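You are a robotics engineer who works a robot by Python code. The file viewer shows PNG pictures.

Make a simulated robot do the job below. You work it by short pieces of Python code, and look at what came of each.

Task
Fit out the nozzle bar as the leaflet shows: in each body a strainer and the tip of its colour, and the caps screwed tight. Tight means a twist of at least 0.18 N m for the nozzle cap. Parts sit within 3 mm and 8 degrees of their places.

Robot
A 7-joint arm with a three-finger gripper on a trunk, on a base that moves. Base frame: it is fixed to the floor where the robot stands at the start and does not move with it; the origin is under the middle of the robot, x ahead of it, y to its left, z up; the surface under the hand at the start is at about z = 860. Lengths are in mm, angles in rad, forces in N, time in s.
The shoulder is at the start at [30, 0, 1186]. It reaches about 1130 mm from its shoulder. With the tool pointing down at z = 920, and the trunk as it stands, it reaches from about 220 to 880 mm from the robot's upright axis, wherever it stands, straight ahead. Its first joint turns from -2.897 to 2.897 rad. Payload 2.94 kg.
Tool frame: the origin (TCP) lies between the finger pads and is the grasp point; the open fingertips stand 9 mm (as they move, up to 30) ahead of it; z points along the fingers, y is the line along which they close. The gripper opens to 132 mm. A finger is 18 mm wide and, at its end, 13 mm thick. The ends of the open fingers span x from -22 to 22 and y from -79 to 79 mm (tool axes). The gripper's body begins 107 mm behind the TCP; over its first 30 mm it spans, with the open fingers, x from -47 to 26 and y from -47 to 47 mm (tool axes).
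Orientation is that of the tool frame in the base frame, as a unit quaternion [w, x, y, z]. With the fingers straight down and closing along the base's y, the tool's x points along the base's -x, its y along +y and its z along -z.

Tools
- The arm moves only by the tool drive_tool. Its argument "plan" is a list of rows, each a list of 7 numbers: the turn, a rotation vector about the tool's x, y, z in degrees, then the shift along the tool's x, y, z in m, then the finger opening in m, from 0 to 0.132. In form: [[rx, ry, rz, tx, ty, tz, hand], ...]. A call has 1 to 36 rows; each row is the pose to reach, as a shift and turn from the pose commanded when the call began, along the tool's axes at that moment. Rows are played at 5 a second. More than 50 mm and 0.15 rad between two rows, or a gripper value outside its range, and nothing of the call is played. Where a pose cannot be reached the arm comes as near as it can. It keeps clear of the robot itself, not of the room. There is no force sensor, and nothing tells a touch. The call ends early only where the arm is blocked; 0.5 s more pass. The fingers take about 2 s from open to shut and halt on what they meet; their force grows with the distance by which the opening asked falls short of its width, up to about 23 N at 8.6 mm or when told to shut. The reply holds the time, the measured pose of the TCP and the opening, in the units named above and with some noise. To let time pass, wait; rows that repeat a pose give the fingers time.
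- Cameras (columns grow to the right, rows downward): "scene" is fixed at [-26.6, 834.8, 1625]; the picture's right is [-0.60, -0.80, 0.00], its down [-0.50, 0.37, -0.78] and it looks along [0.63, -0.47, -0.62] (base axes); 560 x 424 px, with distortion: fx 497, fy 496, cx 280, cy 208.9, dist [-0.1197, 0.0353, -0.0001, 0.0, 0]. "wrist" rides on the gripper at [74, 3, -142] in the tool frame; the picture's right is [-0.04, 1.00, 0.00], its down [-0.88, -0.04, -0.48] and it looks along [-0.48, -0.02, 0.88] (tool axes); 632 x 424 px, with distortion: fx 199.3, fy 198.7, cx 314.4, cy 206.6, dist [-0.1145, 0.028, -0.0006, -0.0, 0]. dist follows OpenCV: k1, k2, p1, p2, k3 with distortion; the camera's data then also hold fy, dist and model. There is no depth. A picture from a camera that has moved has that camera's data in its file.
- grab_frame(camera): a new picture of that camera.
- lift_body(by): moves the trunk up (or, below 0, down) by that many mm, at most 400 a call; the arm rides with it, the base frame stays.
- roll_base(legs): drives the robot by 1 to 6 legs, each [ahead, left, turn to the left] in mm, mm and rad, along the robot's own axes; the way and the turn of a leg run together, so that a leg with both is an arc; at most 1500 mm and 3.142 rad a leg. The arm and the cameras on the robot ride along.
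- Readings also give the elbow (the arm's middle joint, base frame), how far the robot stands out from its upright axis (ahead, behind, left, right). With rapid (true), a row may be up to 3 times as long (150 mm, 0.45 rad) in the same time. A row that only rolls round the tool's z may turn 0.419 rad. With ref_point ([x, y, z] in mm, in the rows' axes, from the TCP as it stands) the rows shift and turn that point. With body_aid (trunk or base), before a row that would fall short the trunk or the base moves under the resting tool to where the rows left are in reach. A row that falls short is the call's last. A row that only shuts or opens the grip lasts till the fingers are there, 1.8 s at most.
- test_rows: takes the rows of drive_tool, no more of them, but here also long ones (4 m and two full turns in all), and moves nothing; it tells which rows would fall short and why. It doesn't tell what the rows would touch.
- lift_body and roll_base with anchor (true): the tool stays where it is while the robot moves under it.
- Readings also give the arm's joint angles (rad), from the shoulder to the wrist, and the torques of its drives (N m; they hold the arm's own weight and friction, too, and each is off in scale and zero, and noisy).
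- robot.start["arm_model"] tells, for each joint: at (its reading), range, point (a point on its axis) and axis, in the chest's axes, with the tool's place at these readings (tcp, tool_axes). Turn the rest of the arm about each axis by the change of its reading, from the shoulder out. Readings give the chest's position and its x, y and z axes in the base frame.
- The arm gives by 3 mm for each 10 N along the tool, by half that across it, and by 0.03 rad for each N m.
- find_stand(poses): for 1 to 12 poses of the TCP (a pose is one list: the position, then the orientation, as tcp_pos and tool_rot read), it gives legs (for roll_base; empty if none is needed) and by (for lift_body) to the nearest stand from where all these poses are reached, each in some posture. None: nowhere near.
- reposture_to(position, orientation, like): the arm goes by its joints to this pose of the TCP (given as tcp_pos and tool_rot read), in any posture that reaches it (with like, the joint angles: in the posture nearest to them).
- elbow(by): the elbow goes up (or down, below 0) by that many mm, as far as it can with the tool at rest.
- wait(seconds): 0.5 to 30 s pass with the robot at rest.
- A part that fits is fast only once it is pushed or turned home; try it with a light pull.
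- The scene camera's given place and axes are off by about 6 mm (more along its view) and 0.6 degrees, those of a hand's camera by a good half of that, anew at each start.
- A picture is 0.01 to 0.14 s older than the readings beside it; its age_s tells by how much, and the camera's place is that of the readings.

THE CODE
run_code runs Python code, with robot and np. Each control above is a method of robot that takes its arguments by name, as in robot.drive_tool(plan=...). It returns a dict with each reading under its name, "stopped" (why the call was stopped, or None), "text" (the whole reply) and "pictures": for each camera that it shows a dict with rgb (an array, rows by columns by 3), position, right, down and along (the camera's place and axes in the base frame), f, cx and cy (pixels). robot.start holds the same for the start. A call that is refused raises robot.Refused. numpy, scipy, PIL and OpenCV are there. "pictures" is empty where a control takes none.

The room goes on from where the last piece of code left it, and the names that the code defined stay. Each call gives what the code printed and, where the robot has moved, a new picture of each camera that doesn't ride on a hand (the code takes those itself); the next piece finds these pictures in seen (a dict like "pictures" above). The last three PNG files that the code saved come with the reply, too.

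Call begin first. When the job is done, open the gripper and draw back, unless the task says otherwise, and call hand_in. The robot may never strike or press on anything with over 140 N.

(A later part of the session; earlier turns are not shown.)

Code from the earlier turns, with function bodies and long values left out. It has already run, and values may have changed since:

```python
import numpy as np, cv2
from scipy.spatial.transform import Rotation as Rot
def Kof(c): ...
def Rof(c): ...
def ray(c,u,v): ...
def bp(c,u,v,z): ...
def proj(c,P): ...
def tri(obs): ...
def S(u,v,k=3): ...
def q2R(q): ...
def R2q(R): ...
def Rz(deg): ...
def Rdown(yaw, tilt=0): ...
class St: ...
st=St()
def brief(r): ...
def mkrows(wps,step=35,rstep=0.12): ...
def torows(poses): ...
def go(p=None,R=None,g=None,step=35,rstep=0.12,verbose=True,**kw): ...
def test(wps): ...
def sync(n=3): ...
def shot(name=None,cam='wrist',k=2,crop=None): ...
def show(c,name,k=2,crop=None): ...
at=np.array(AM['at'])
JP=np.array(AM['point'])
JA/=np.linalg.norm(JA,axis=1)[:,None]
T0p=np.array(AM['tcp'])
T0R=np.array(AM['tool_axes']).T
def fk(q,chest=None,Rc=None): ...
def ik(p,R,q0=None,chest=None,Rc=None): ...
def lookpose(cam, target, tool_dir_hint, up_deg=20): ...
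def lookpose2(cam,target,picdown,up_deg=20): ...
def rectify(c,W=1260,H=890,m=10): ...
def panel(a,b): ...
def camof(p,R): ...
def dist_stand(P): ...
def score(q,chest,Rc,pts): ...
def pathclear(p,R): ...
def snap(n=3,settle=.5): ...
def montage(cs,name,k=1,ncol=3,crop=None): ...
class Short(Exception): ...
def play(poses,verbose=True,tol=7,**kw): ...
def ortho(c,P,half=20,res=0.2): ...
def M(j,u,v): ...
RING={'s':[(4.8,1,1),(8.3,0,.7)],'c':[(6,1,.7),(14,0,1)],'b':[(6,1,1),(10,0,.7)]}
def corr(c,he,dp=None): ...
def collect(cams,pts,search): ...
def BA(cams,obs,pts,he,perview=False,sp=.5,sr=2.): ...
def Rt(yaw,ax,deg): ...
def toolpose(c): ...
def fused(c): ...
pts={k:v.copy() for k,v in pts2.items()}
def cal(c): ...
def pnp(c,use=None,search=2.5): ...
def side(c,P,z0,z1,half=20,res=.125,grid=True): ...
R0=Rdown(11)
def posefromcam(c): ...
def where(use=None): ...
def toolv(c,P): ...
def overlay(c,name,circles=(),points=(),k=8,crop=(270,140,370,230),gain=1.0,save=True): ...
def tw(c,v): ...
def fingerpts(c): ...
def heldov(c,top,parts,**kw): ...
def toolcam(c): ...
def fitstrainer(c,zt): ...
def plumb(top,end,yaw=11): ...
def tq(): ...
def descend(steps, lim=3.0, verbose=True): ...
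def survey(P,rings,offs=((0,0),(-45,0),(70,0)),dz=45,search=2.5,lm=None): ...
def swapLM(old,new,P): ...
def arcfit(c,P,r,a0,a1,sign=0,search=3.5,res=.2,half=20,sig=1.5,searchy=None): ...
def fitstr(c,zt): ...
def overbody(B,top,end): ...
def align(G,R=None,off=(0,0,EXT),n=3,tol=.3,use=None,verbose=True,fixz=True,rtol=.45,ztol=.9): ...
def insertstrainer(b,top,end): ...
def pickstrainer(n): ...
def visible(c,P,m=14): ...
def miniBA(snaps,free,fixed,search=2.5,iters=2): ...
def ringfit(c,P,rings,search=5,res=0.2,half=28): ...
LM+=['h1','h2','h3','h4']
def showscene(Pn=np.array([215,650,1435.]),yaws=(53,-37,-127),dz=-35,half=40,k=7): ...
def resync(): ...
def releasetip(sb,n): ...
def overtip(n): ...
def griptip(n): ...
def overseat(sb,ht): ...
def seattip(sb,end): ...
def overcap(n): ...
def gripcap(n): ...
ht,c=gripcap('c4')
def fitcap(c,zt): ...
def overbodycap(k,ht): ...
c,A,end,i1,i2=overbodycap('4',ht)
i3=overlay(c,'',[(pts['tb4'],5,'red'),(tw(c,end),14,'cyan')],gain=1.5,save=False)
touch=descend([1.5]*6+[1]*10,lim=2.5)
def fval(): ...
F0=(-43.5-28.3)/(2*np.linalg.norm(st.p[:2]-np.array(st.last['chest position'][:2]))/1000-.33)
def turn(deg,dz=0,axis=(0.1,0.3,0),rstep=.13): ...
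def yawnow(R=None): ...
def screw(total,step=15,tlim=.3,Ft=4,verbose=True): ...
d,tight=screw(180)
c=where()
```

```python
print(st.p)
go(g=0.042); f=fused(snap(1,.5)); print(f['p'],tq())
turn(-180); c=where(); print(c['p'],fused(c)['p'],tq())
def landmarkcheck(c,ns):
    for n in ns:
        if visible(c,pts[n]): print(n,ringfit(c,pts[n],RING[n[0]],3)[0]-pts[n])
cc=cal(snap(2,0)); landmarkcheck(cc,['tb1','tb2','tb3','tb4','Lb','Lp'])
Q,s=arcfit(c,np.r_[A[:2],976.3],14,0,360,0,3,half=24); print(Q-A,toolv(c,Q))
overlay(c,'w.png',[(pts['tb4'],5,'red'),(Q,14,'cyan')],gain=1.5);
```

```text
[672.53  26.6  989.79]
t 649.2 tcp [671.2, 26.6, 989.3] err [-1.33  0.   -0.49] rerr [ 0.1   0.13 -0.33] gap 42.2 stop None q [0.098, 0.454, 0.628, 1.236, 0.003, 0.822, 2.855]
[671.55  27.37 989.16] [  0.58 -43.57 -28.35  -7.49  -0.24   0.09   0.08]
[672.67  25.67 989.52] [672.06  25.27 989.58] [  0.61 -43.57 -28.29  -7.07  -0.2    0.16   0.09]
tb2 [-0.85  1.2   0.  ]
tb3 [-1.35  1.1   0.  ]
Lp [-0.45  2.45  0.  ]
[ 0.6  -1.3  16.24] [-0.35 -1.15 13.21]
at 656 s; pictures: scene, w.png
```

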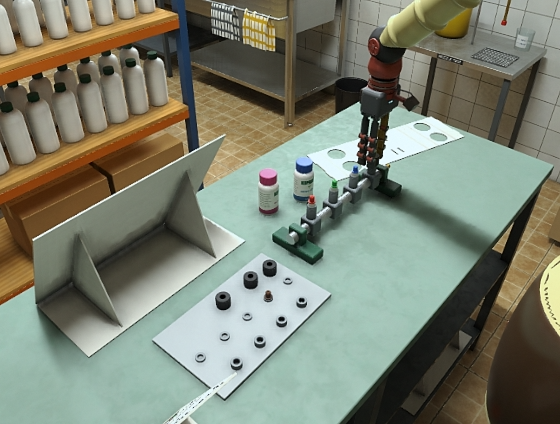

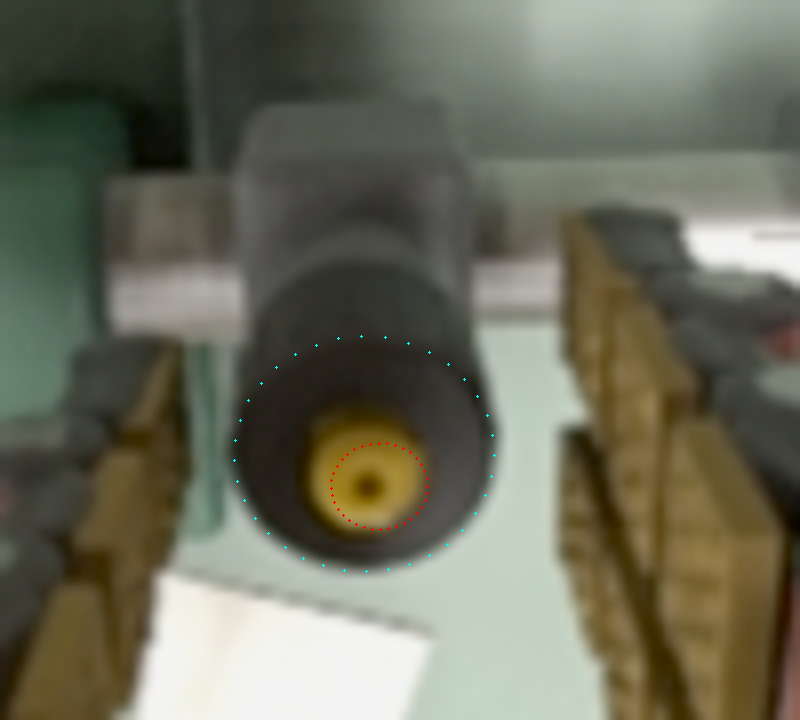

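```python
def jac(q):
    chest=np.array(st.last['chest position']);Rc=np.array(st.last['chest axes']).T
    R=np.eye(3);t=np.zeros(3);o=[];a=[]
    for i in range(7):
        o.append(R@JP[i]+t);a.append(R@JA[i])
        Ri=Rot.from_rotvec(JA[i]*(q[i]-at[i])).as_matrix(); t=R@(JP[i]-Ri@JP[i])+t; R=R@Ri
    p=R@T0p+t+R@T0R@np.array([0,0,25.]); o=np.array(o);a=np.array(a)
    return np.cross(a,(p-o)/1000)@Rc.T   # 7x3
SIG=np.array([.35,.4,.45,.4,.06,.11,.055])
def force(base):
    # force of the room on the tool (base axes); drives' torque = -J^T F
    J=jac(np.array(st.last['joint angles']))[:6]; d=(tq()-base)[:6]
    return -np.linalg.lstsq(J/SIG[:6,None],d/SIG[:6],rcond=None)[0]
def windback(q7=-2.75):
    tqs=[];n=4;deg=np.degrees(st.last['joint angles'][6]-q7)
    for i in range(n): turn(-deg/n,rstep=.14 if False else .3); tqs.append(tq())
    return np.array(tqs)
go(st.p+c['R']@np.array([-.45,-1.45,0]),verbose=False)
T=windback(); base=T.mean(0); print(T,base,st.last['joint angles'])
c=where(); Q,s=arcfit(c,np.r_[A[:2],976.3],14,0,360,0,3,half=24); print(Q-A,toolv(c,Q))
go(g=0.016,verbose=False); robot.wait(seconds=.5); print(tq(),force(base),st.last['finger_gap'])
def screw(total,base,step=15,tlim=.3,Ft=3,pitch=8,verbose=True):
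    done=0;dp=np.zeros(3);log=[]
    while done<total-1e-6:
        s=min(step,total-done)
        if st.last['joint angles'][6]+np.radians(s)>2.95: print('joint 7 near its end'); break
        a=np.array([.1,.3,0]); Rn=Rz(-s)@st.R
        go(st.p+st.R@a-Rn@a+dp+[0,0,-pitch*s/360],Rn,rstep=.13,verbose=False); done+=s
        F=force(base); t7=tq()[6]-base[6]
        dp=np.clip((F-[0,0,Ft])*[.1,.1,.15],-.6,.6)
        if verbose: print('  %3.0f'%done,'q7 %.3f'%st.last['joint angles'][6],'t7 %.2f'%t7,'F',F.round(1),'tcp',st.last['tcp_pos'],'cmd',st.p.round(1),'lag %.1f'%((yawnow()-yawnow(st.R)+180)%360-180),'gap',st.last['finger_gap'])
        if abs(t7)>tlim: return done,True
    return done,False
d,tight=screw(200,base,step=10,tlim=.28); print(d,tight)
```

```text
[[  0.84 -43.23 -27.67  -7.64  -0.05   0.28  -0.02]
 [  0.29 -43.92 -28.02  -7.07  -0.43   0.3    0.04]
 [  0.18 -42.98 -28.45  -7.87  -0.32   0.32  -0.04]
 [  1.42 -43.15 -27.62  -6.46  -0.17   0.14   0.12]] [  0.68 -43.32 -27.94  -7.26  -0.24   0.26   0.02] [0.099, 0.459, 0.602, 1.25, 0.002, 0.826, -2.749]
[-0.6  -0.7  16.24] [-1.01  1.33 12.36]
[ -0.56 -42.58 -29.24  -8.15  -0.06  -0.07   0.04] [-1.49 -0.93  0.52] 27.9
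   10 q7 -2.571 t7 -0.20 F [-3.5  0.3  3.2] tcp [673.0, 24.0, 988.6] cmd [673.5  25.3 989.6] lag -0.2 gap 27.9
   20 q7 -2.395 t7 -0.03 F [-2.6 -1.2  2.7] tcp [673.1, 24.1, 988.5] cmd [673.2  25.3 989.4] lag -0.1 gap 27.9
   30 q7 -2.217 t7 0.05 F [-2.   0.1  2.6] tcp [673.0, 24.1, 988.4] cmd [673.   25.1 989.1] lag -0.3 gap 27.9
   40 q7 -2.040 t7 0.06 F [-1.2 -1.   2.3] tcp [673.0, 24.0, 988.3] cmd [672.8  25.1 988.8] lag -0.5 gap 27.9
   50 q7 -1.873 t7 -0.12 F [ 0.3 -0.1  2.6] tcp [673.0, 24.0, 988.2] cmd [672.8  25.  988.5] lag -0.2 gap 27.9
   60 q7 -1.696 t7 -0.31 F [-0.7 -0.   5.5] tcp [672.0, 25.7, 989.1] cmd [672.8  24.9 988.2] lag -0.2 gap 27.9
60 True
at 667 s; pictures: scene
```

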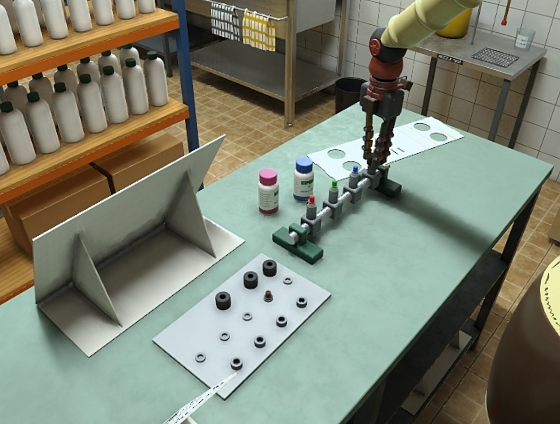

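```python
for i in range(5):
    st.last=robot.wait(seconds=.5); print(tq(),st.last['joint angles'][6],st.last['tcp_pos'])
d,tight=screw(40,base,step=4,tlim=.45,pitch=5); print(d,tight)
```

```text
[  0.81 -39.46 -25.61  -6.56  -0.14   0.07   0.04] -1.695 [671.9, 25.7, 989.1]
[  0.07 -40.73 -26.53  -6.17  -0.27  -0.24   0.07] -1.695 [671.9, 25.7, 989.1]
[  0.97 -39.63 -25.95  -6.65  -0.23  -0.13   0.07] -1.693 [671.9, 25.7, 989.1]
[  0.53 -40.23 -25.86  -6.37  -0.2   -0.19  -0.19] -1.693 [671.9, 25.7, 989.1]
[  1.04 -39.48 -26.37  -6.28  -0.22   0.21   0.09] -1.693 [671.9, 25.7, 989.1]
    4 q7 -1.630 t7 -0.10 F [-0.7 -0.5  5.3] tcp [671.9, 25.7, 989.1] cmd [672.8  24.9 988.1] lag -0.1 gap 27.9
    8 q7 -1.562 t7 -0.08 F [ 0.7 -0.5  3.2] tcp [672.0, 25.6, 989.1] cmd [672.8  24.8 988.4] lag -0.1 gap 27.9
   12 q7 -1.492 t7 -0.07 F [ 0.4 -0.2  2. ] tcp [671.9, 25.6, 989.0] cmd [672.8  24.7 988.4] lag -0.1 gap 27.9
   16 q7 -1.422 t7 -0.20 F [0.8 0.1 1.8] tcp [672.0, 25.6, 989.0] cmd [672.9  24.7 988.2] lag -0.0 gap 27.9
   20 q7 -1.354 t7 -0.14 F [ 0.9 -0.2  3.4] tcp [672.0, 25.6, 988.9] cmd [672.9  24.7 988. ] lag 0.0 gap 27.9
   24 q7 -1.283 t7 -0.08 F [0.2 1.1 2.6] tcp [672.0, 25.6, 988.9] cmd [673.   24.6 988. ] lag 0.0 gap 27.9
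   28 q7 -1.211 t7 -0.11 F [-0.5  0.5  5.3] tcp [672.0, 25.6, 988.8] cmd [673.1  24.7 987.9] lag 0.1 gap 27.9
   32 q7 -1.141 t7 -0.12 F [ 0.2 -0.   3.1] tcp [672.1, 25.6, 988.8] cmd [673.   24.8 988.1] lag 0.1 gap 27.9
   36 q7 -1.068 t7 -0.03 F [ 0.7 -0.2  2. ] tcp [672.0, 25.6, 988.8] cmd [673.   24.7 988.1] lag 0.0 gap 27.9
   40 q7 -1.007 t7 -0.02 F [ 0.3 -0.4  2.5] tcp [672.0, 25.5, 988.7] cmd [673.1  24.7 987.9] lag 0.0 gap 27.9
40 False
at 675 s; pictures: scene
```

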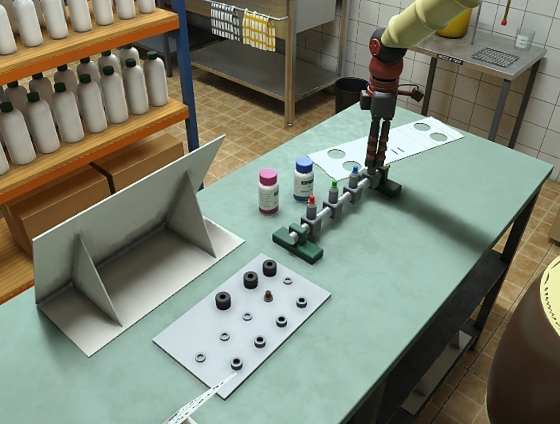

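```python
def avgtq(n=4):
    T=[]
    for i in range(n): st.last=robot.wait(seconds=.5); T.append(tq())
    return np.array(T)
def force(base,t=None):
    J=jac(np.array(st.last['joint angles']))[:6]; d=((tq() if t is None else t)-base)[:6]
    return -np.linalg.lstsq(J/SIG[:6,None],d/SIG[:6],rcond=None)[0]
def screw(total,base,step=10,tlim=.3,Ft=2.5,pitch=3,n=3,verbose=True):
    done=0;dp=np.zeros(3)
    while done<total-1e-6:
        s=min(step,total-done)
        if st.last['joint angles'][6]+np.radians(s)>2.95: print('joint 7 near its end'); break
        a=np.array([.1,.3,0]); Rn=Rz(-s)@st.R
        go(st.p+st.R@a-Rn@a+dp+[0,0,-pitch*s/360],Rn,rstep=.13,verbose=False); done+=s
        t0=tq()[6]; T=avgtq(n); F=force(base,T.mean(0)); t7=T[:,6].mean()-base[6]
        dp=np.clip((F-[0,0,Ft])*[.1,.1,.15],-.6,.6)
        if verbose: print('  %3.0f'%done,'q7 %.3f'%st.last['joint angles'][6],'t0 %.2f t7 %.2f'%(t0,t7),T[:,6],'F',F.round(1),'tcp',st.last['tcp_pos'],'lag %.1f'%((yawnow()-yawnow(st.R)+180)%360-180),'gap',st.last['finger_gap'])
        if abs(t7)>tlim: return done,True
    return done,False
d,tight=screw(220,base,step=10,tlim=.25); print(d,tight)
```

```text
10 q7 -0.826 t0 0.02 t7 -0.01 [-0.04 -0.01  0.08] F [ 0.9 -0.5  2.6] tcp [672.0, 25.5, 988.7] lag -0.2 gap 27.9
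   20 q7 -0.649 t0 0.08 t7 -0.05 [-0.02 -0.01 -0.04] F [ 1.1 -0.5  2.7] tcp [671.6, 24.7, 988.3] lag -0.1 gap 27.9
   30 q7 -0.471 t0 -0.24 t7 -0.11 [ 0.01 -0.15 -0.12] F [ 1.1 -0.5  2.9] tcp [671.6, 24.7, 988.3] lag -0.3 gap 27.9
   40 q7 -0.302 t0 -0.08 t7 -0.10 [-0.01 -0.12 -0.09] F [ 1.2 -0.5  2.3] tcp [671.6, 24.6, 988.2] lag -0.2 gap 27.9
   50 q7 -0.122 t0 -0.01 t7 -0.02 [ 0.02 -0.02  0.01] F [ 0.3 -0.5  5.7] tcp [671.6, 24.6, 988.1] lag -0.3 gap 27.9
   60 q7 0.051 t0 -0.09 t7 -0.05 [-0.12  0.05  0.  ] F [-1.   0.5  3.8] tcp [671.6, 24.5, 988.0] lag -0.3 gap 27.9
   70 q7 0.218 t0 0.00 t7 -0.10 [-0.09 -0.07 -0.05] F [ 1.1 -0.4  2.1] tcp [671.5, 24.5, 987.9] lag 0.1 gap 27.9
   80 q7 0.401 t0 -0.13 t7 -0.04 [ 0.   -0.02 -0.02] F [-1.3  0.5  3.5] tcp [671.6, 24.4, 987.9] lag -0.4 gap 27.9
   90 q7 0.569 t0 -0.10 t7 -0.07 [-0.02 -0.11 -0.01] F [ 0.5 -0.3  2.7] tcp [671.5, 24.4, 987.8] lag -0.1 gap 27.9
  100 q7 0.742 t0 0.05 t7 -0.04 [-0.04 -0.05  0.03] F [ 1.3 -0.4 -1. ] tcp [671.9, 25.2, 986.8] lag 0.1 gap 27.9
  110 q7 0.918 t0 -0.03 t7 -0.03 [ 0.02  0.01 -0.05] F [ 0.4 -0.6  2.3] tcp [671.8, 25.2, 986.7] lag -0.3 gap 27.9
  120 q7 1.091 t0 -0.12 t7 -0.02 [-0.02  0.06 -0.03] F [-2.9  0.3  3.1] tcp [671.7, 25.2, 986.6] lag -0.3 gap 27.9
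  130 q7 1.264 t0 -0.01 t7 -0.05 [-0.09  0.01  0.01] F [ 0.3 -0.3  2.5] tcp [671.6, 25.2, 986.5] lag -0.2 gap 27.9
  140 q7 1.440 t0 -0.06 t7 -0.10 [-0.06 -0.18  0.02] F [ 0.1 -0.6  2.2] tcp [671.5, 25.2, 986.4] lag -0.0 gap 27.9
  150 q7 1.614 t0 -0.11 t7 -0.03 [ 0.01  0.03 -0.06] F [ 0.7 -0.3  2.5] tcp [671.5, 25.3, 986.4] lag -0.1 gap 27.9
  160 q7 1.787 t0 -0.16 t7 -0.05 [-0.11  0.02  0.02] F [-2.9  1.2  3.6] tcp [671.5, 25.3, 986.3] lag -0.2 gap 27.9
  170 q7 1.965 t0 -0.06 t7 -0.03 [ 0.04  0.04 -0.11] F [ 0.2 -0.3  2.2] tcp [672.0, 23.8, 985.7] lag -0.3 gap 27.9
  180 q7 2.138 t0 -0.01 t7 -0.04 [-0.01 -0.02 -0.02] F [ 0.7 -0.   2.9] tcp [671.9, 23.9, 985.6] lag -0.1 gap 27.9
  190 q7 2.313 t0 -0.07 t7 -0.01 [ 0.07  0.06 -0.09] F [-2.8  0.9  3.4] tcp [671.9, 24.0, 985.5] lag -0.1 gap 27.9
  200 q7 2.494 t0 -0.04 t7 -0.04 [ 0.07 -0.1  -0.02] F [ 0.9 -0.1 -1.5] tcp [671.9, 24.2, 985.5] lag -0.2 gap 27.9
  210 q7 2.672 t0 -0.18 t7 -0.03 [ 0.02  0.1  -0.13] F [-0.1 -0.   2.8] tcp [671.9, 24.3, 985.4] lag -0.1 gap 27.9
  220 q7 2.841 t0 -0.01 t7 -0.04 [-0.05  0.04 -0.05] F [ 1.1 -0.3  2.7] tcp [671.9, 24.3, 985.3] lag -0.3 gap 27.9
220 False
at 724 s; pictures: scene
```

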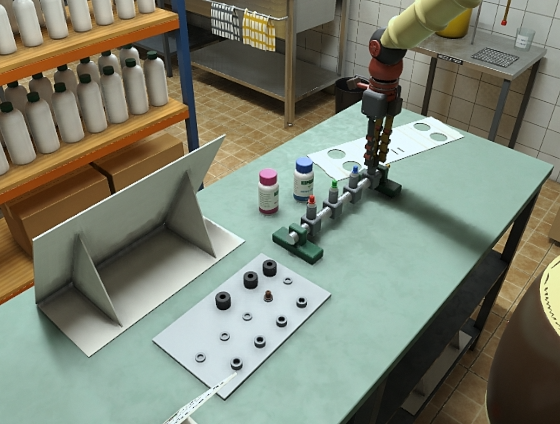

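```python
go(g=0.042,verbose=False)
turn(-np.degrees(st.last['joint angles'][6]+.29),rstep=.3); c=where()
Q,s=arcfit(c,np.r_[A[:2],973.5],14,0,360,0,3,half=24); print(Q-A,toolv(c,Q),c['p'])
i1=overlay(c,'',[(pts['tb4'],5,'red'),(Q,14,'cyan')],gain=1.5,save=False)
T=windback(); base=avgtq(5).mean(0); print(base)
c=where(); Q,s=arcfit(c,np.r_[A[:2],973.5],14,0,360,0,3,half=24); print(Q-A,toolv(c,Q))
i2=overlay(c,'',[(pts['tb4'],5,'red'),(Q,14,'cyan')],gain=1.5,save=False)
montage([i1,i2],'m1.png',.8,2)
go(g=0.016,verbose=False); robot.wait(seconds=.5)
d,tight=screw(320,base,step=10,tlim=.25); print(d,tight)
```

```text
[ 0.4  -0.8  13.44] [-0.91  0.76 11.92] [672.26  24.21 985.43]
[  1.02 -43.53 -28.11  -7.08  -0.31   0.14   0.  ]
[-1.1  -0.5  13.44] [-0.61  0.39 12.79]
   10 q7 -2.581 t0 -0.04 t7 -0.04 [-0.07 -0.05 -0.01] F [ 1.5 -0.5  2.4] tcp [671.5, 26.2, 986.3] lag 0.1 gap 27.8
   20 q7 -2.402 t0 -0.05 t7 -0.02 [-0.14  0.01  0.07] F [ 1.7 -0.7  2.7] tcp [671.7, 26.2, 986.3] lag -0.2 gap 27.8
   30 q7 -2.231 t0 -0.08 t7 -0.07 [-0.06 -0.03 -0.12] F [ 1.7 -0.6  2.7] tcp [671.6, 26.1, 986.2] lag -0.3 gap 27.8
   40 q7 -2.056 t0 -0.16 t7 -0.06 [-0.02 -0.12 -0.04] F [-2.1  0.1  3.3] tcp [671.8, 25.9, 986.1] lag -0.4 gap 27.8
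   50 q7 -1.888 t0 -0.07 t7 -0.03 [ 0.03 -0.14  0.01] F [-2.3  0.2 -0.9] tcp [671.8, 25.7, 986.0] lag -0.2 gap 27.8
   60 q7 -1.712 t0 0.04 t7 0.01 [0.   0.04 0.  ] F [ 0.9 -1.   2.4] tcp [671.7, 25.7, 985.9] lag -0.2 gap 27.8
   70 q7 -1.538 t0 -0.01 t7 -0.04 [-0.12 -0.07  0.06] F [ 1.7 -1.1  2.4] tcp [671.4, 24.2, 985.1] lag -0.1 gap 27.8
   80 q7 -1.361 t0 0.12 t7 -0.01 [-0.06  0.02  0.  ] F [-3.1 -0.9  3.7] tcp [671.5, 24.2, 985.0] lag -0.2 gap 27.8
   90 q7 -1.187 t0 0.03 t7 -0.06 [-0.01 -0.07 -0.09] F [ 1.  -0.6  2.6] tcp [671.3, 24.2, 984.9] lag -0.2 gap 27.8
  100 q7 -1.016 t0 -0.15 t7 -0.06 [-0.09 -0.1   0.  ] F [ 1.1 -0.7  2.5] tcp [671.3, 24.0, 984.9] lag -0.2 gap 27.8
  110 q7 -0.843 t0 -0.15 t7 -0.02 [-0.02 -0.02 -0.01] F [ 1.2 -1.   2.4] tcp [671.1, 23.9, 984.9] lag -0.3 gap 27.8
  120 q7 -0.668 t0 -0.10 t7 0.01 [ 0.01 -0.06  0.09] F [-2.4  0.3  3.6] tcp [671.1, 23.9, 984.8] lag -0.1 gap 27.8
  130 q7 -0.494 t0 -0.03 t7 -0.02 [-0.03 -0.07  0.05] F [-3.1  0.8  2.8] tcp [671.0, 23.8, 984.8] lag -0.1 gap 27.8
  140 q7 -0.319 t0 -0.27 t7 -0.01 [-0.01 -0.05  0.03] F [ 0.9 -0.9  2.3] tcp [670.8, 23.8, 984.7] lag -0.3 gap 27.8
  150 q7 -0.147 t0 0.06 t7 -0.09 [-0.13 -0.07 -0.07] F [ 1.2 -1.   3.2] tcp [671.5, 24.5, 985.1] lag -0.1 gap 27.8
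  160 q7 0.026 t0 0.04 t7 0.05 [0.12 0.02 0.  ] F [ 0.8 -0.8  2.9] tcp [671.4, 24.5, 985.1] lag -0.0 gap 27.8
  170 q7 0.204 t0 0.04 t7 0.03 [ 0.1  -0.01  0.  ] F [-2.8  0.5  2.8] tcp [671.4, 24.6, 985.1] lag -0.2 gap 27.8
  180 q7 0.368 t0 0.15 t7 0.06 [-0.02  0.08  0.11] F [-2.9  0.4  3.7] tcp [671.3, 24.5, 985.0] lag 0.1 gap 27.8
  190 q7 0.555 t0 0.26 t7 0.04 [0.05 0.04 0.03] F [-2.4  0.3 -0. ] tcp [671.1, 24.8, 985.1] lag -0.0 gap 27.8
  200 q7 0.731 t0 0.21 t7 0.14 [0.09 0.17 0.16] F [-3.   0.4  3. ] tcp [670.4, 24.6, 984.2] lag -0.1 gap 27.8
  210 q7 0.908 t0 0.09 t7 0.17 [0.09 0.28 0.13] F [1.9 0.6 1.9] tcp [670.9, 24.6, 984.1] lag -0.0 gap 27.8
  220 q7 1.077 t0 0.23 t7 0.07 [0.04 0.04 0.14] F [0.3 1.6 2.2] tcp [671.3, 26.2, 984.8] lag 0.2 gap 27.8
  230 q7 1.255 t0 0.12 t7 0.16 [0.1  0.2  0.17] F [2.  0.7 1.5] tcp [671.2, 26.1, 984.7] lag -0.2 gap 27.8
  240 q7 1.422 t0 0.04 t7 0.16 [0.27 0.03 0.19] F [-0.5  0.1  5.6] tcp [670.9, 26.0, 984.5] lag 0.2 gap 27.8
  250 q7 1.600 t0 0.30 t7 0.26 [0.35 0.2  0.24] F [3.  0.7 2. ] tcp [671.2, 26.3, 984.4] lag 0.1 gap 27.8
250 True
at 793 s; pictures: scene, m1.png
```

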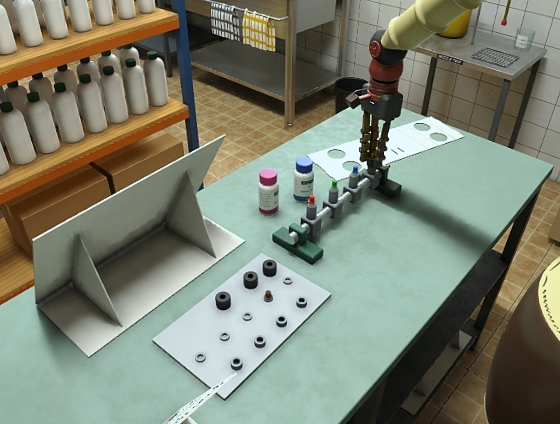

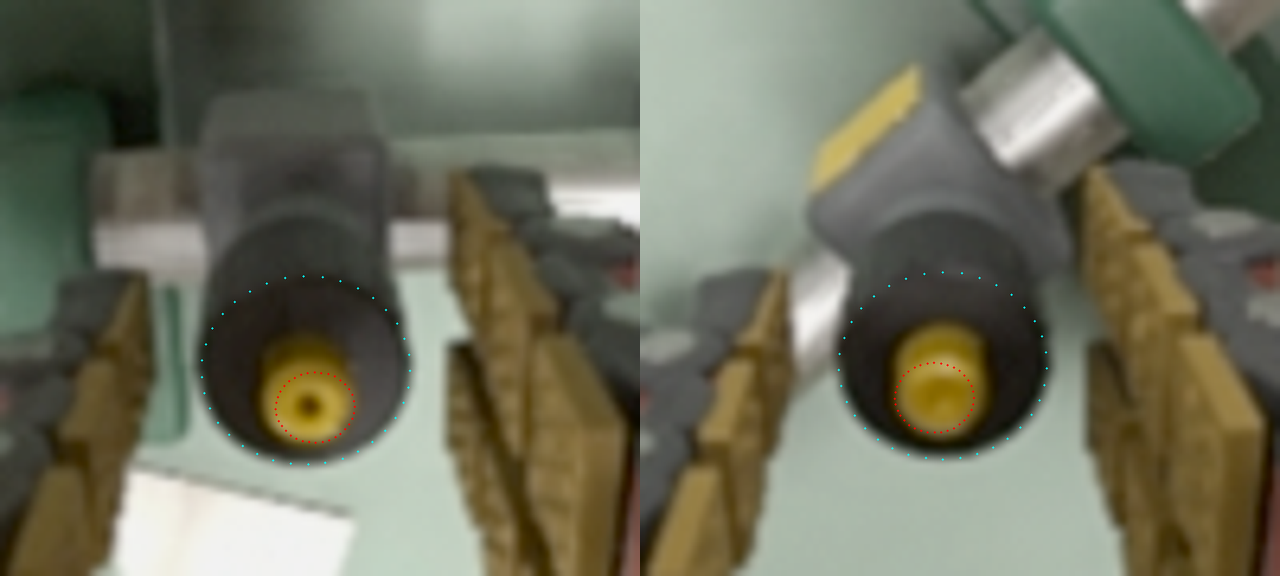

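```python
print(avgtq(10)[:,6])
d,tight=screw(60,base,step=10,tlim=.33,n=8,pitch=1.5); print(d,tight)
```

```text
[0.23 0.21 0.21 0.09 0.16 0.   0.19 0.17 0.25 0.13]
   10 q7 1.778 t0 0.26 t7 0.20 [0.13 0.22 0.15 0.23 0.25 0.2  0.16 0.26] F [ 1.4 -0.6  2.4] tcp [671.5, 26.1, 984.3] lag 0.2 gap 27.8
   20 q7 1.958 t0 0.32 t7 0.15 [ 0.21  0.33  0.15  0.12  0.17  0.1   0.13 -0.05] F [ 1.7 -0.3  2.7] tcp [671.7, 24.9, 983.8] lag -0.1 gap 27.8
   30 q7 2.121 t0 0.20 t7 0.18 [0.17 0.18 0.25 0.22 0.14 0.17 0.13 0.22] F [3.6 0.2 1.7] tcp [672.0, 24.9, 983.8] lag -0.2 gap 27.8
   40 q7 2.304 t0 0.34 t7 0.19 [0.3  0.33 0.1  0.14 0.15 0.15 0.22 0.11] F [-2.5  0.8  3.2] tcp [671.3, 24.9, 984.4] lag 0.2 gap 27.8
   50 q7 2.477 t0 0.20 t7 0.07 [ 0.11  0.02  0.17  0.08  0.16 -0.04 -0.02  0.07] F [0.7 0.3 2.6] tcp [671.5, 25.2, 984.4] lag 0.0 gap 27.8
   60 q7 2.653 t0 0.25 t7 0.19 [0.37 0.28 0.18 0.14 0.18 0.17 0.18 0.02] F [2.9 0.5 1.9] tcp [672.3, 25.1, 984.3] lag -0.1 gap 27.8
60 False
at 827 s; pictures: scene
```

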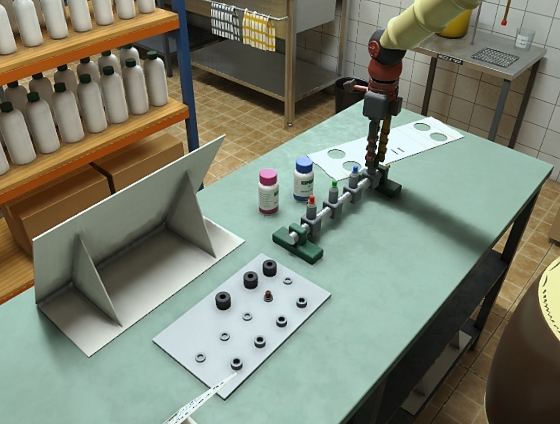

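```python
def capviews(A):
    out=[]
    go([*A[:2],1035],R0,verbose=False)
    for dx in (-45,77):
        go(A+Rz(11)@np.array([dx,0,0])+[0,0,62 if dx>0 else 60],R0,verbose=False)
        c=snap(8,.5); cc=pnp(c,LM); cc['p'],cc['R']=posefromcam(cc); out.append(cc)
    return out
def gainim(im,lo=0,hi=110): return np.clip((im.astype(float)-lo)/(hi-lo)*255,0,255).astype(np.uint8)
go(g=0.042,verbose=False)
turn(-np.degrees(st.last['joint angles'][6]+.29),rstep=.3)
pz=st.p.copy()
go(st.p+[0,0,50],step=15,verbose=False)
va=capviews(A)
for c in va: print(arcfit(c,np.r_[A[:2],972.5],14,0,360,0,3,half=24)[0]-A)
go(pz+[0,0,50],verbose=False); go(pz,step=15,verbose=False)
c=where(); Q,s=arcfit(c,np.r_[A[:2],972.5],14,0,360,0,3,half=24); print(toolv(c,Q))
turn(-45,rstep=.3); base=avgtq(5).mean(0)
go(g=0.0,verbose=False); robot.wait(seconds=.5)
for i in range(6):
    turn(17); print(tq()[6]-base[6],force(base),st.last['tcp_pos'],st.last['finger_gap'])
go(g=0.042,verbose=False); go(st.p+[0,0,50],step=15,verbose=False)
vb=capviews(A)
montage([gainim(side(v[0],np.r_[A[:2],960],935,1000,grid=False)) for v in (va,vb)]+[gainim(ortho(v[1],np.r_[A[:2],972.5],20,.08),0,160) for v in (va,vb)],'m1.png',1,4)
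```

```text
[ 0.8  -0.8  12.44]
[ 0.1  -0.6  12.44]
[-0.25  0.95 11.03]
0.528 [ 1.21 -0.61 -2.37] [671.9, 25.1, 984.0] 28.2
0.238 [-2.34 -2.14 -1.16] [670.5, 24.1, 984.1] 28.2
0.258 [-4.09 -1.05 -0.15] [670.6, 24.6, 984.3] 28.2
0.278 [-4.07 -1.05 -0.92] [670.4, 24.5, 984.4] 28.2
0.138 [-4.28  0.24  0.59] [670.3, 24.2, 982.9] 28.2
0.41800000000000004 [-2.67 -0.25 -0.89] [670.3, 24.3, 983.0] 28.2
at 858 s; pictures: scene
```

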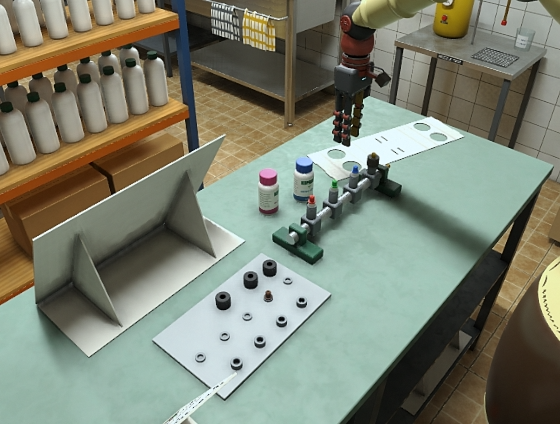

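View /workdir/runs/start0/m1.png

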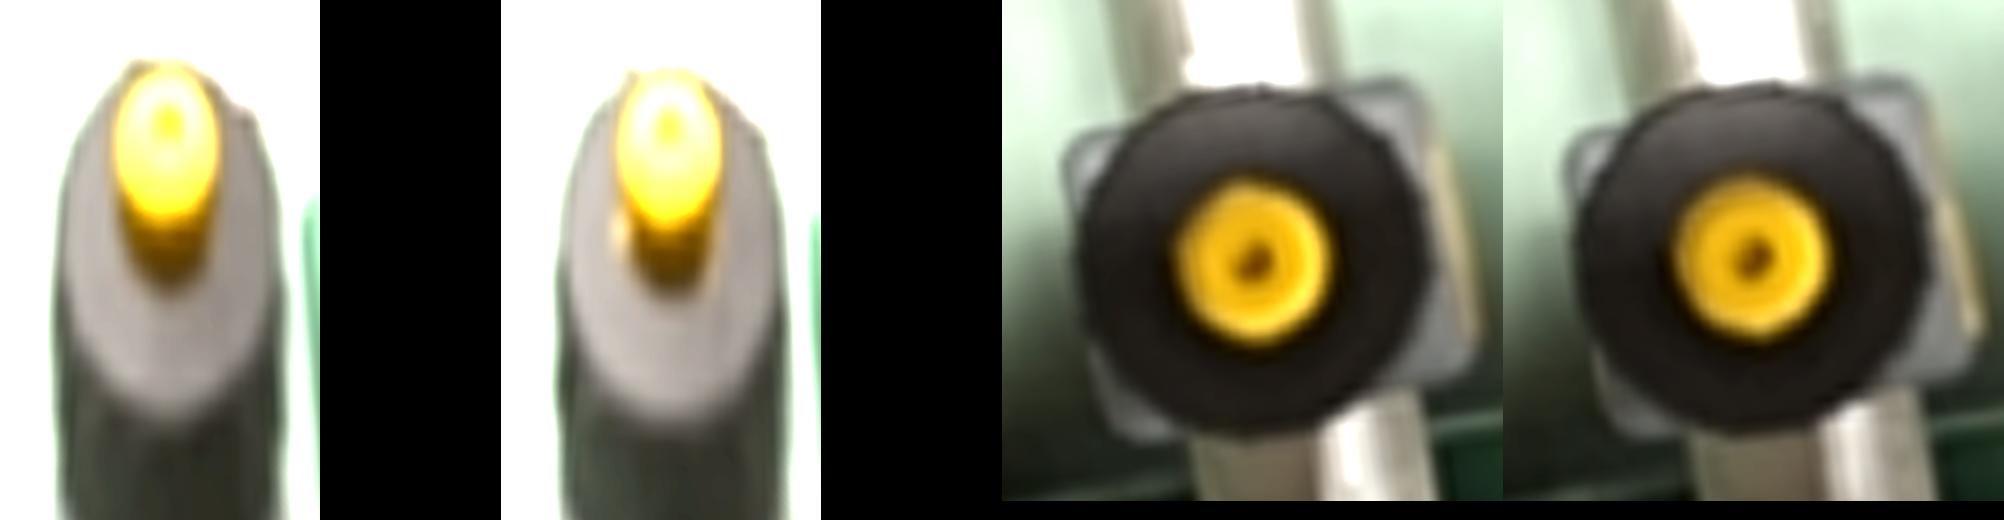

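```python
print(LM)
def resurvey(k):
    go([*st.p[:2],max(st.p[2],1050)],R0,verbose=False)
    n='tb'+k; old=pts[n].copy()
    P,res,cs=survey(old,RING['t'],dz=35,lm=[x for x in LM if x!=n]); print(n,'moved',P-old,res)
    return P
for k in '321':
    P=resurvey(k)
```

```text
['Lb', 'Lp', 'c1', 'c2', 'c3', 'tbrown', 'h1', 'h2', 'h3', 'h4', 'tb3', 'tb2', 'tb1']
tb3 moved [0.1  0.14 0.15] [array([-0.2,  0.3]), array([-0.3, -0.2]), array([ 0.5, -0.2])]
tb2 moved [ 0.24  0.16 -1.05] [array([-0.1, -0. ]), array([-0.5,  0.1]), array([ 0.7, -0. ])]
tb1 moved [-0.11  0.19  0.14] [array([-0.3,  0.1]), array([ 0.1, -0. ]), array([ 0.2, -0. ])]
at 877 s; pictures: scene
```

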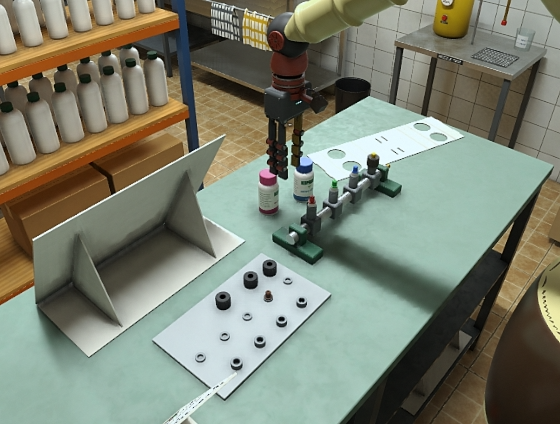

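```python
pts['tb2'][2]-=.5
pts['tb4']=resurvey('4'); LM.append('tb4'); print(pts['tb4']-pts['b4'])
def setcap(cn,k):
    c,ia=overcap(cn); ht,c=gripcap(cn); top,bot=fitcap(c,ht[2])
    ht=np.r_[(top[:2]+bot[:2]+ht[:2])/3,ht[2]]; print('ht',ht)
    c,A,end,i1,i2=overbodycap(k,ht)
    touch=descend([3,4,5,5,3],verbose=False); assert not touch
    c=align(A+[0,0,7],R0,end,tol=.4,n=3,fixz=False)
    i3=overlay(c,'',[(pts['tb'+k],5,'red'),(tw(c,end),14,'cyan')],gain=1.5,save=False)
    base=avgtq(4).mean(0)
    touch=descend([1.5]*6+[1]*8,lim=2.8,verbose=False)
    c=where(); print('touch',touch,tw(c,end)-A,force(base))
    i4=overlay(c,'',[(pts['tb'+k],5,'red'),(tw(c,end),14,'cyan'),(tw(c,ht),6.5,'cyan')],gain=1.5,save=False)
    montage([ia,i2,i3,i4],'cap%s.png'%k,.55,4)
    return A,end,base
A,end,base=setcap('c3','3')
```

```text
tb4 moved [ 1.04 -1.19 -1.25] [array([0.3, 0.2]), array([-0.1, -0.1]), array([-0.2, -0.1])]
[ 1.67 -0.68 22.4 ]
 align err [-0.6  -1.92 -1.41] rot [-0.2  -0.21  0.05]
 align err [ 0.44 -0.14 -0.1 ] rot [-0.16 -0.21  0.07]
cap seen at [-0.55  0.05  0.  ]
 align err [ 0.26 -0.26  0.33] rot [-0.16 -0.17  0.03]
gap 28.1 top [-0.36  0.59 10.94]
28.1
capfit [ 0.1   0.3  10.94] [-0.3   0.2  36.24] 28.1
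ht [-0.19  0.36 10.94]
 align err [-0.32 -0.61 -4.12] rot [-0.2  -0.14  0.02]
 align err [ 0.49 -0.57  0.44] rot [-0.15 -0.13  0.04]
 align err [-0.13  0.45 -1.23] rot [-0.16 -0.17  0.09]
 align err [-0.21  0.    0.05] rot [-0.22 -0.18  0.04]
 align err [-0.41  0.24  0.33] rot [-0.18 -0.21  0.09]
 align err [-0.42  0.25  0.31] rot [-0.17 -0.22  0.08]
 align err [ 0.58 -0.45  0.68] rot [-0.13 -0.21  0.06]
 align err [ 0.52 -0.5   0.65] rot [-0.14 -0.21  0.07]
touch True [ 1.22  0.7  -7.64] [3.59 0.44 2.06]
at 922 s; pictures: scene, cap3.png
```

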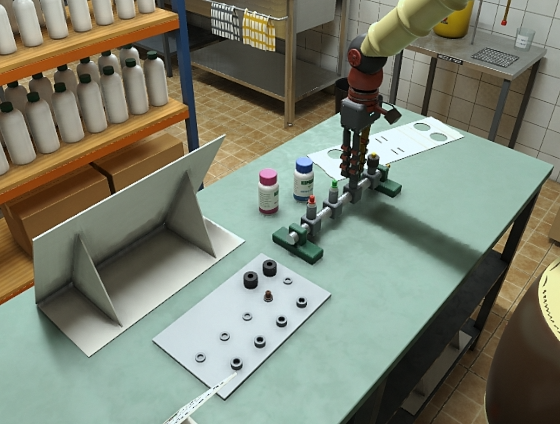

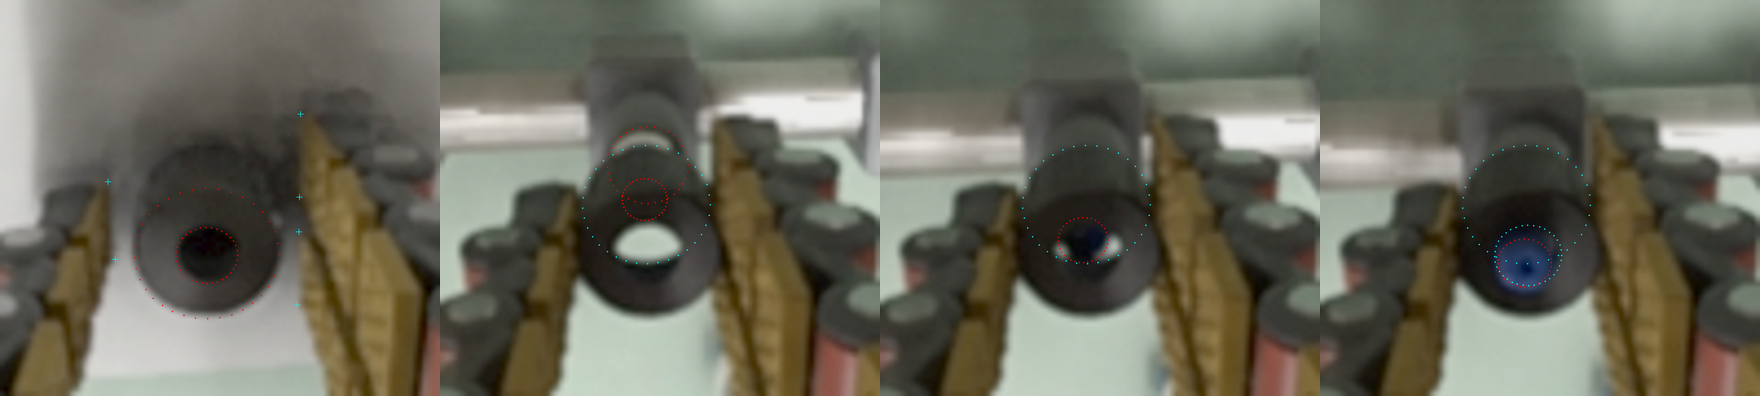

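```python
def stroke(total,base,log,step=15,Ft=2.0,pitch=3,stopafter=None):
    done=0;dp=np.zeros(3)
    while done<total-1e-6:
        s=min(step,total-done)
        if st.last['joint angles'][6]+np.radians(s)>2.93: break
        hot=len(log)>=3 and np.mean([l[1] for l in log[-3:]])>.15
        a=np.array([-.1,.3,0]); Rn=Rz(-s)@st.R
        go(st.p+st.R@a-Rn@a+dp+[0,0,0 if hot else -pitch*s/360],Rn,rstep=.14,verbose=False); done+=s
        t0=tq(); T=avgtq(1); F=force(base,(T[0]+t0)/2)
        dp=np.clip((F-[0,0,1 if hot else Ft])*[.08,.08,.12],-.5,.5)
        log.append(((log[-1][0] if log else 0)+s,t0[6]-base[6],T[0,6]-base[6],st.last['tcp_pos'][2],*F))
        if stopafter and sum(l[1]>.17 for l in log[-stopafter:])>=stopafter-2 and len(log)>stopafter: return True
    return False
def regrip(k,A,q7=-2.75):
    go(g=0.042,verbose=False)
    q0=np.radians(0)-.29+(0.099-st.last['joint angles'][0])*1.0
    turn(-((yawnow(st.R)-11)%360-360)*-1 if False else -((11-yawnow(st.R))%360),rstep=.3) if False else None
    windback(q7)
    c=where(); zt=tw(c,[0,0,12])[2]
    T=pts['tb'+k]; Q,s=ringfit(c,np.r_[A[:2],983.2],RING['t'],3); v=toolv(c,Q); print(' tip in tool',v,'world',Q-A)
    e=(v-[-.1,.3,0])*[1,1,0]
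    if np.linalg.norm(e)>.6 and np.linalg.norm(e)<3: go(st.p+c['R']@e*.7,verbose=False)
    base=avgtq(6).mean(0)
    go(g=0.0,verbose=False); robot.wait(seconds=.5); print(' gap',st.last['finger_gap'])
    return base
def showlog(log):
    for l in log: print('  %4.0f t0 %5.2f t1 %5.2f z %.1f F %.1f %.1f %.1f'%l)
log3=[]
stroke(200,base,log3)
base=regrip('3',A); stroke(330,base,log3,stopafter=12)
base=regrip('3',A); print(stroke(330,base,log3,stopafter=12))
showlog(log3)
```

```text
tip in tool [-1.5   1.47  3.38] world [-0.85  0.65 23.38]
 gap 28.0
 tip in tool [1.76 0.38 0.25] world [ 1.6   0.   23.38]
 gap 28.3
False
    15 t0 -0.08 t1  0.03 z 989.1 F 2.8 0.4 1.7
    30 t0 -0.03 t1  0.01 z 989.0 F 3.4 0.1 1.7
    45 t0 -0.12 t1 -0.10 z 988.9 F 0.5 2.1 2.8
    60 t0 -0.26 t1  0.00 z 988.8 F 1.0 2.2 2.6
    75 t0  0.00 t1 -0.08 z 988.2 F 1.0 -1.1 2.5
    90 t0 -0.05 t1  0.08 z 988.1 F 1.2 -1.3 1.9
   105 t0 -0.05 t1 -0.12 z 987.9 F -1.4 -0.5 2.8
   120 t0  0.00 t1 -0.02 z 987.8 F -3.4 -0.6 2.4
   135 t0 -0.11 t1  0.05 z 987.7 F 2.0 -0.0 1.5
   150 t0 -0.19 t1 -0.05 z 988.2 F 1.7 -1.2 2.3
   165 t0  0.00 t1 -0.06 z 988.0 F -2.3 0.1 3.0
   180 t0 -0.04 t1 -0.00 z 986.5 F 1.9 3.4 1.3
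   195 t0  0.11 t1 -0.07 z 986.4 F 2.0 3.1 0.6
   210 t0  0.08 t1 -0.07 z 985.9 F 1.6 2.7 0.9
   225 t0 -0.14 t1  0.12 z 985.8 F 1.8 2.9 1.0
   240 t0  0.03 t1 -0.07 z 985.7 F 4.1 1.7 0.5
   255 t0 -0.23 t1  0.03 z 986.8 F 2.8 0.2 1.5
   270 t0 -0.15 t1 -0.02 z 986.7 F 3.1 -0.2 1.3
   285 t0  0.06 t1  0.04 z 986.6 F 2.6 -0.1 3.9
   300 t0 -0.20 t1  0.09 z 985.3 F 2.9 -0.2 1.6
   315 t0  0.08 t1 -0.05 z 985.2 F 3.4 -0.6 1.5
   330 t0 -0.14 t1  0.05 z 985.1 F 0.6 -1.7 5.6
   345 t0 -0.00 t1 -0.02 z 984.8 F 1.3 -1.8 2.1
   360 t0 -0.01 t1 -0.05 z 984.6 F -0.4 -3.1 3.5
   375 t0 -0.05 t1  0.07 z 984.5 F -2.7 -2.2 4.2
   390 t0 -0.02 t1 -0.07 z 985.2 F -1.8 -2.0 1.3
   405 t0 -0.05 t1 -0.01 z 985.1 F -1.8 -2.0 1.5
   420 t0 -0.03 t1 -0.14 z 985.1 F -2.9 -0.5 3.2
   435 t0  0.06 t1 -0.04 z 985.0 F -3.0 0.0 0.3
   450 t0 -0.07 t1  0.04 z 984.8 F -3.8 -0.2 0.4
   465 t0 -0.03 t1  0.02 z 985.2 F -3.7 -0.2 2.3
   480 t0 -0.01 t1 -0.01 z 985.1 F -3.2 0.4 2.1
   495 t0  0.03 t1  0.01 z 982.8 F 1.3 2.1 -4.3
   510 t0  0.16 t1  0.03 z 983.3 F -2.3 -0.6 -1.4
   525 t0  0.11 t1  0.05 z 983.2 F -3.0 -0.7 1.4
   540 t0  0.08 t1  0.13 z 982.5 F -4.4 -0.8 2.0
   555 t0  0.22 t1  0.08 z 982.5 F -3.2 -0.8 2.2
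   570 t0  0.30 t1  0.17 z 982.5 F -3.3 -1.1 0.5
   585 t0  0.10 t1  0.23 z 983.4 F -0.1 0.9 1.3
   600 t0  0.28 t1  0.36 z 981.0 F -3.1 0.6 3.3
   615 t0  0.33 t1  0.27 z 981.7 F 0.8 2.0 -0.3
   630 t0  0.21 t1  0.10 z 983.0 F -2.5 2.3 2.9
   645 t0  0.16 t1  0.24 z 982.5 F 2.3 1.9 -0.8
   660 t0  0.20 t1  0.15 z 982.4 F 0.9 1.4 0.1
   675 t0  0.20 t1  0.06 z 981.8 F -0.4 0.5 2.1
   690 t0  0.34 t1  0.25 z 982.0 F 1.5 1.7 0.0
   705 t0  0.14 t1  0.11 z 981.6 F 0.8 0.4 2.3
   720 t0  0.06 t1  0.24 z 983.0 F 2.1 0.8 -0.5
   735 t0  0.20 t1  0.19 z 983.1 F 1.0 -0.8 -1.1
   750 t0  0.31 t1  0.26 z 983.1 F -0.1 1.7 2.0
   765 t0  0.16 t1  0.26 z 982.9 F -1.6 1.0 3.1
   780 t0  0.32 t1 -0.02 z 982.8 F -0.2 1.5 -0.9
   795 t0  0.07 t1  0.29 z 982.0 F 2.8 1.2 -2.1
at 1016 s; pictures: scene
```

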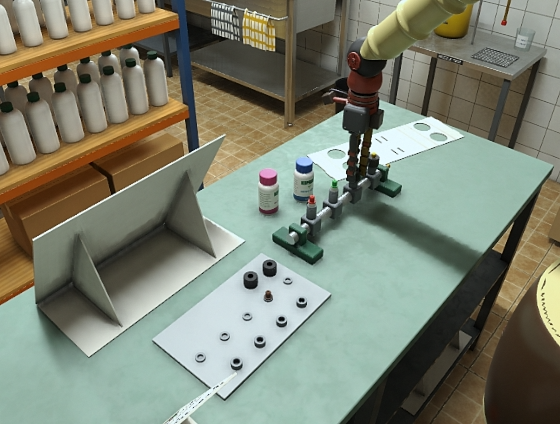

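```python
go(g=0.042,verbose=False); windback(-2.0)
c=where(); Q,s=ringfit(c,np.r_[A[:2],983.2],RING['t'],3); print(toolv(c,Q))
def smallsteps(n,deg,rstep=.14):
    T=[];L=[]
    for i in range(n):
        turn(deg,axis=(-.1,.3,0),rstep=rstep); T.append(tq()); L.append((yawnow()-yawnow(st.R)+180)%360-180)
    return np.array(T),np.array(L)
T,L=smallsteps(16,3); base=T.mean(0); print('free',T[:,6].mean().round(3),T[:,6].std().round(3),'lag',L.mean())
go(g=0.0,verbose=False); robot.wait(seconds=.5)
T,L=smallsteps(24,3); print('full',T[:,6]-base[6],(T[4:,6].mean()-base[6]).round(3),'lag',L[4:].mean(),force(base,T.mean(0)),st.last['finger_gap'])
go(g=0.024,verbose=False); robot.wait(seconds=.5)
T,L=smallsteps(20,3); print('half',T[:,6]-base[6],(T[4:,6].mean()-base[6]).round(3),'lag',L[4:].mean(),force(base,T.mean(0)),st.last['finger_gap'])
```

```text
[ 1.64  0.02 -1.7 ]
free -0.038 0.067 lag -0.07693122105481365
full [0.28 0.14 0.14 0.36 0.33 0.42 0.38 0.35 0.29 0.3  0.27 0.3  0.27 0.38 0.4  0.38 0.3  0.31 0.35 0.35 0.31 0.37 0.28 0.27] 0.328 lag 0.44060532990312706 [-1.58 -1.95  1.38] 27.7
half [ 0.25  0.01  0.01  0.11  0.1  -0.03 -0.11  0.11  0.03  0.09  0.04 -0.22  0.12  0.05  0.14  0.18  0.2   0.21 -0.06  0.09] 0.056 lag 0.047637349714285904 [-1.76 -1.74  0.03] 27.7
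at 1059 s; pictures: scene
```

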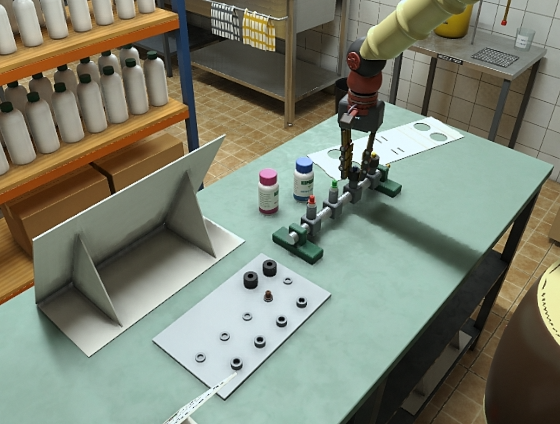

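```python
def leavecap(k):
    go(g=0.042,verbose=False); go(st.p+[0,0,55],step=15,verbose=False)
    # unwind to the usual yaw by way of joint 7
    q=st.last['joint angles']; q7=-.19-q[0]
    turn(np.degrees(q7-q[6]),rstep=.3); resync(); go(R=R0,verbose=False)
    pts['tb'+k]=resurvey(k); print('tip vs body',pts['tb'+k]-pts['b'+k])
    if 'tb'+k not in LM: LM.append('tb'+k)
leavecap('3')
A,end,base=setcap('c2','2')
```

```text
tb3 moved [ 0.93  0.76 -1.33] [array([0. , 0.1]), array([-0.1, -0.1]), array([ 0.1, -0.1])]
tip vs body [ 0.54 -0.45 22.62]
 align err [-1.61 -0.59 -0.33] rot [-0.05  0.05  0.26]
 align err [-0.06  0.04 -0.69] rot [-0.03  0.02  0.38]
cap seen at [-0.7  -0.45  0.  ]
 align err [0.22 0.3  1.64] rot [-0.04  0.05  0.27]
 align err [-0.05 -0.63 -0.76] rot [-0.05  0.06  0.29]
 align err [-0.2   0.52 -0.58] rot [-0.06  0.05  0.35]
 align err [-0.22  0.53 -0.54] rot [-0.05  0.05  0.35]
 align err [ 0.33 -0.96  1.18] rot [-0.04  0.07  0.23]
gap 28.2 top [ 0.13 -0.27  9.9 ]
28.2
capfit [0.4 0.4 9.9] [-0.1  0.4 35.2] 28.2
ht [0.14 0.18 9.9 ]
 align err [-1.52  0.38 -5.43] rot [ 0.04 -0.01  0.15]
 align err [-0.1  -0.31  0.16] rot [0.   0.04 0.08]
 align err [ 0.01  0.45 -0.56] rot [ 0.09 -0.01  0.17]
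 align err [ 0.04 -0.19 -0.92] rot [ 0.15 -0.12  0.18]
 align err [ 0.05 -0.24  0.96] rot [ 0.04 -0.05  0.14]
 align err [-0.01 -0.22  0.93] rot [ 0.04 -0.05  0.15]
 align err [-0.03 -0.41 -0.28] rot [0.07 0.01 0.19]
 align err [-0.46 -1.07  0.84] rot [-0.01 -0.02  0.1 ]
 align err [0.26 0.37 0.74] rot [-0.03 -0.06  0.08]
touch True [ 0.04 -0.91 -5.83] [0.13 1.24 1.92]
at 1108 s; pictures: scene, cap2.png
```

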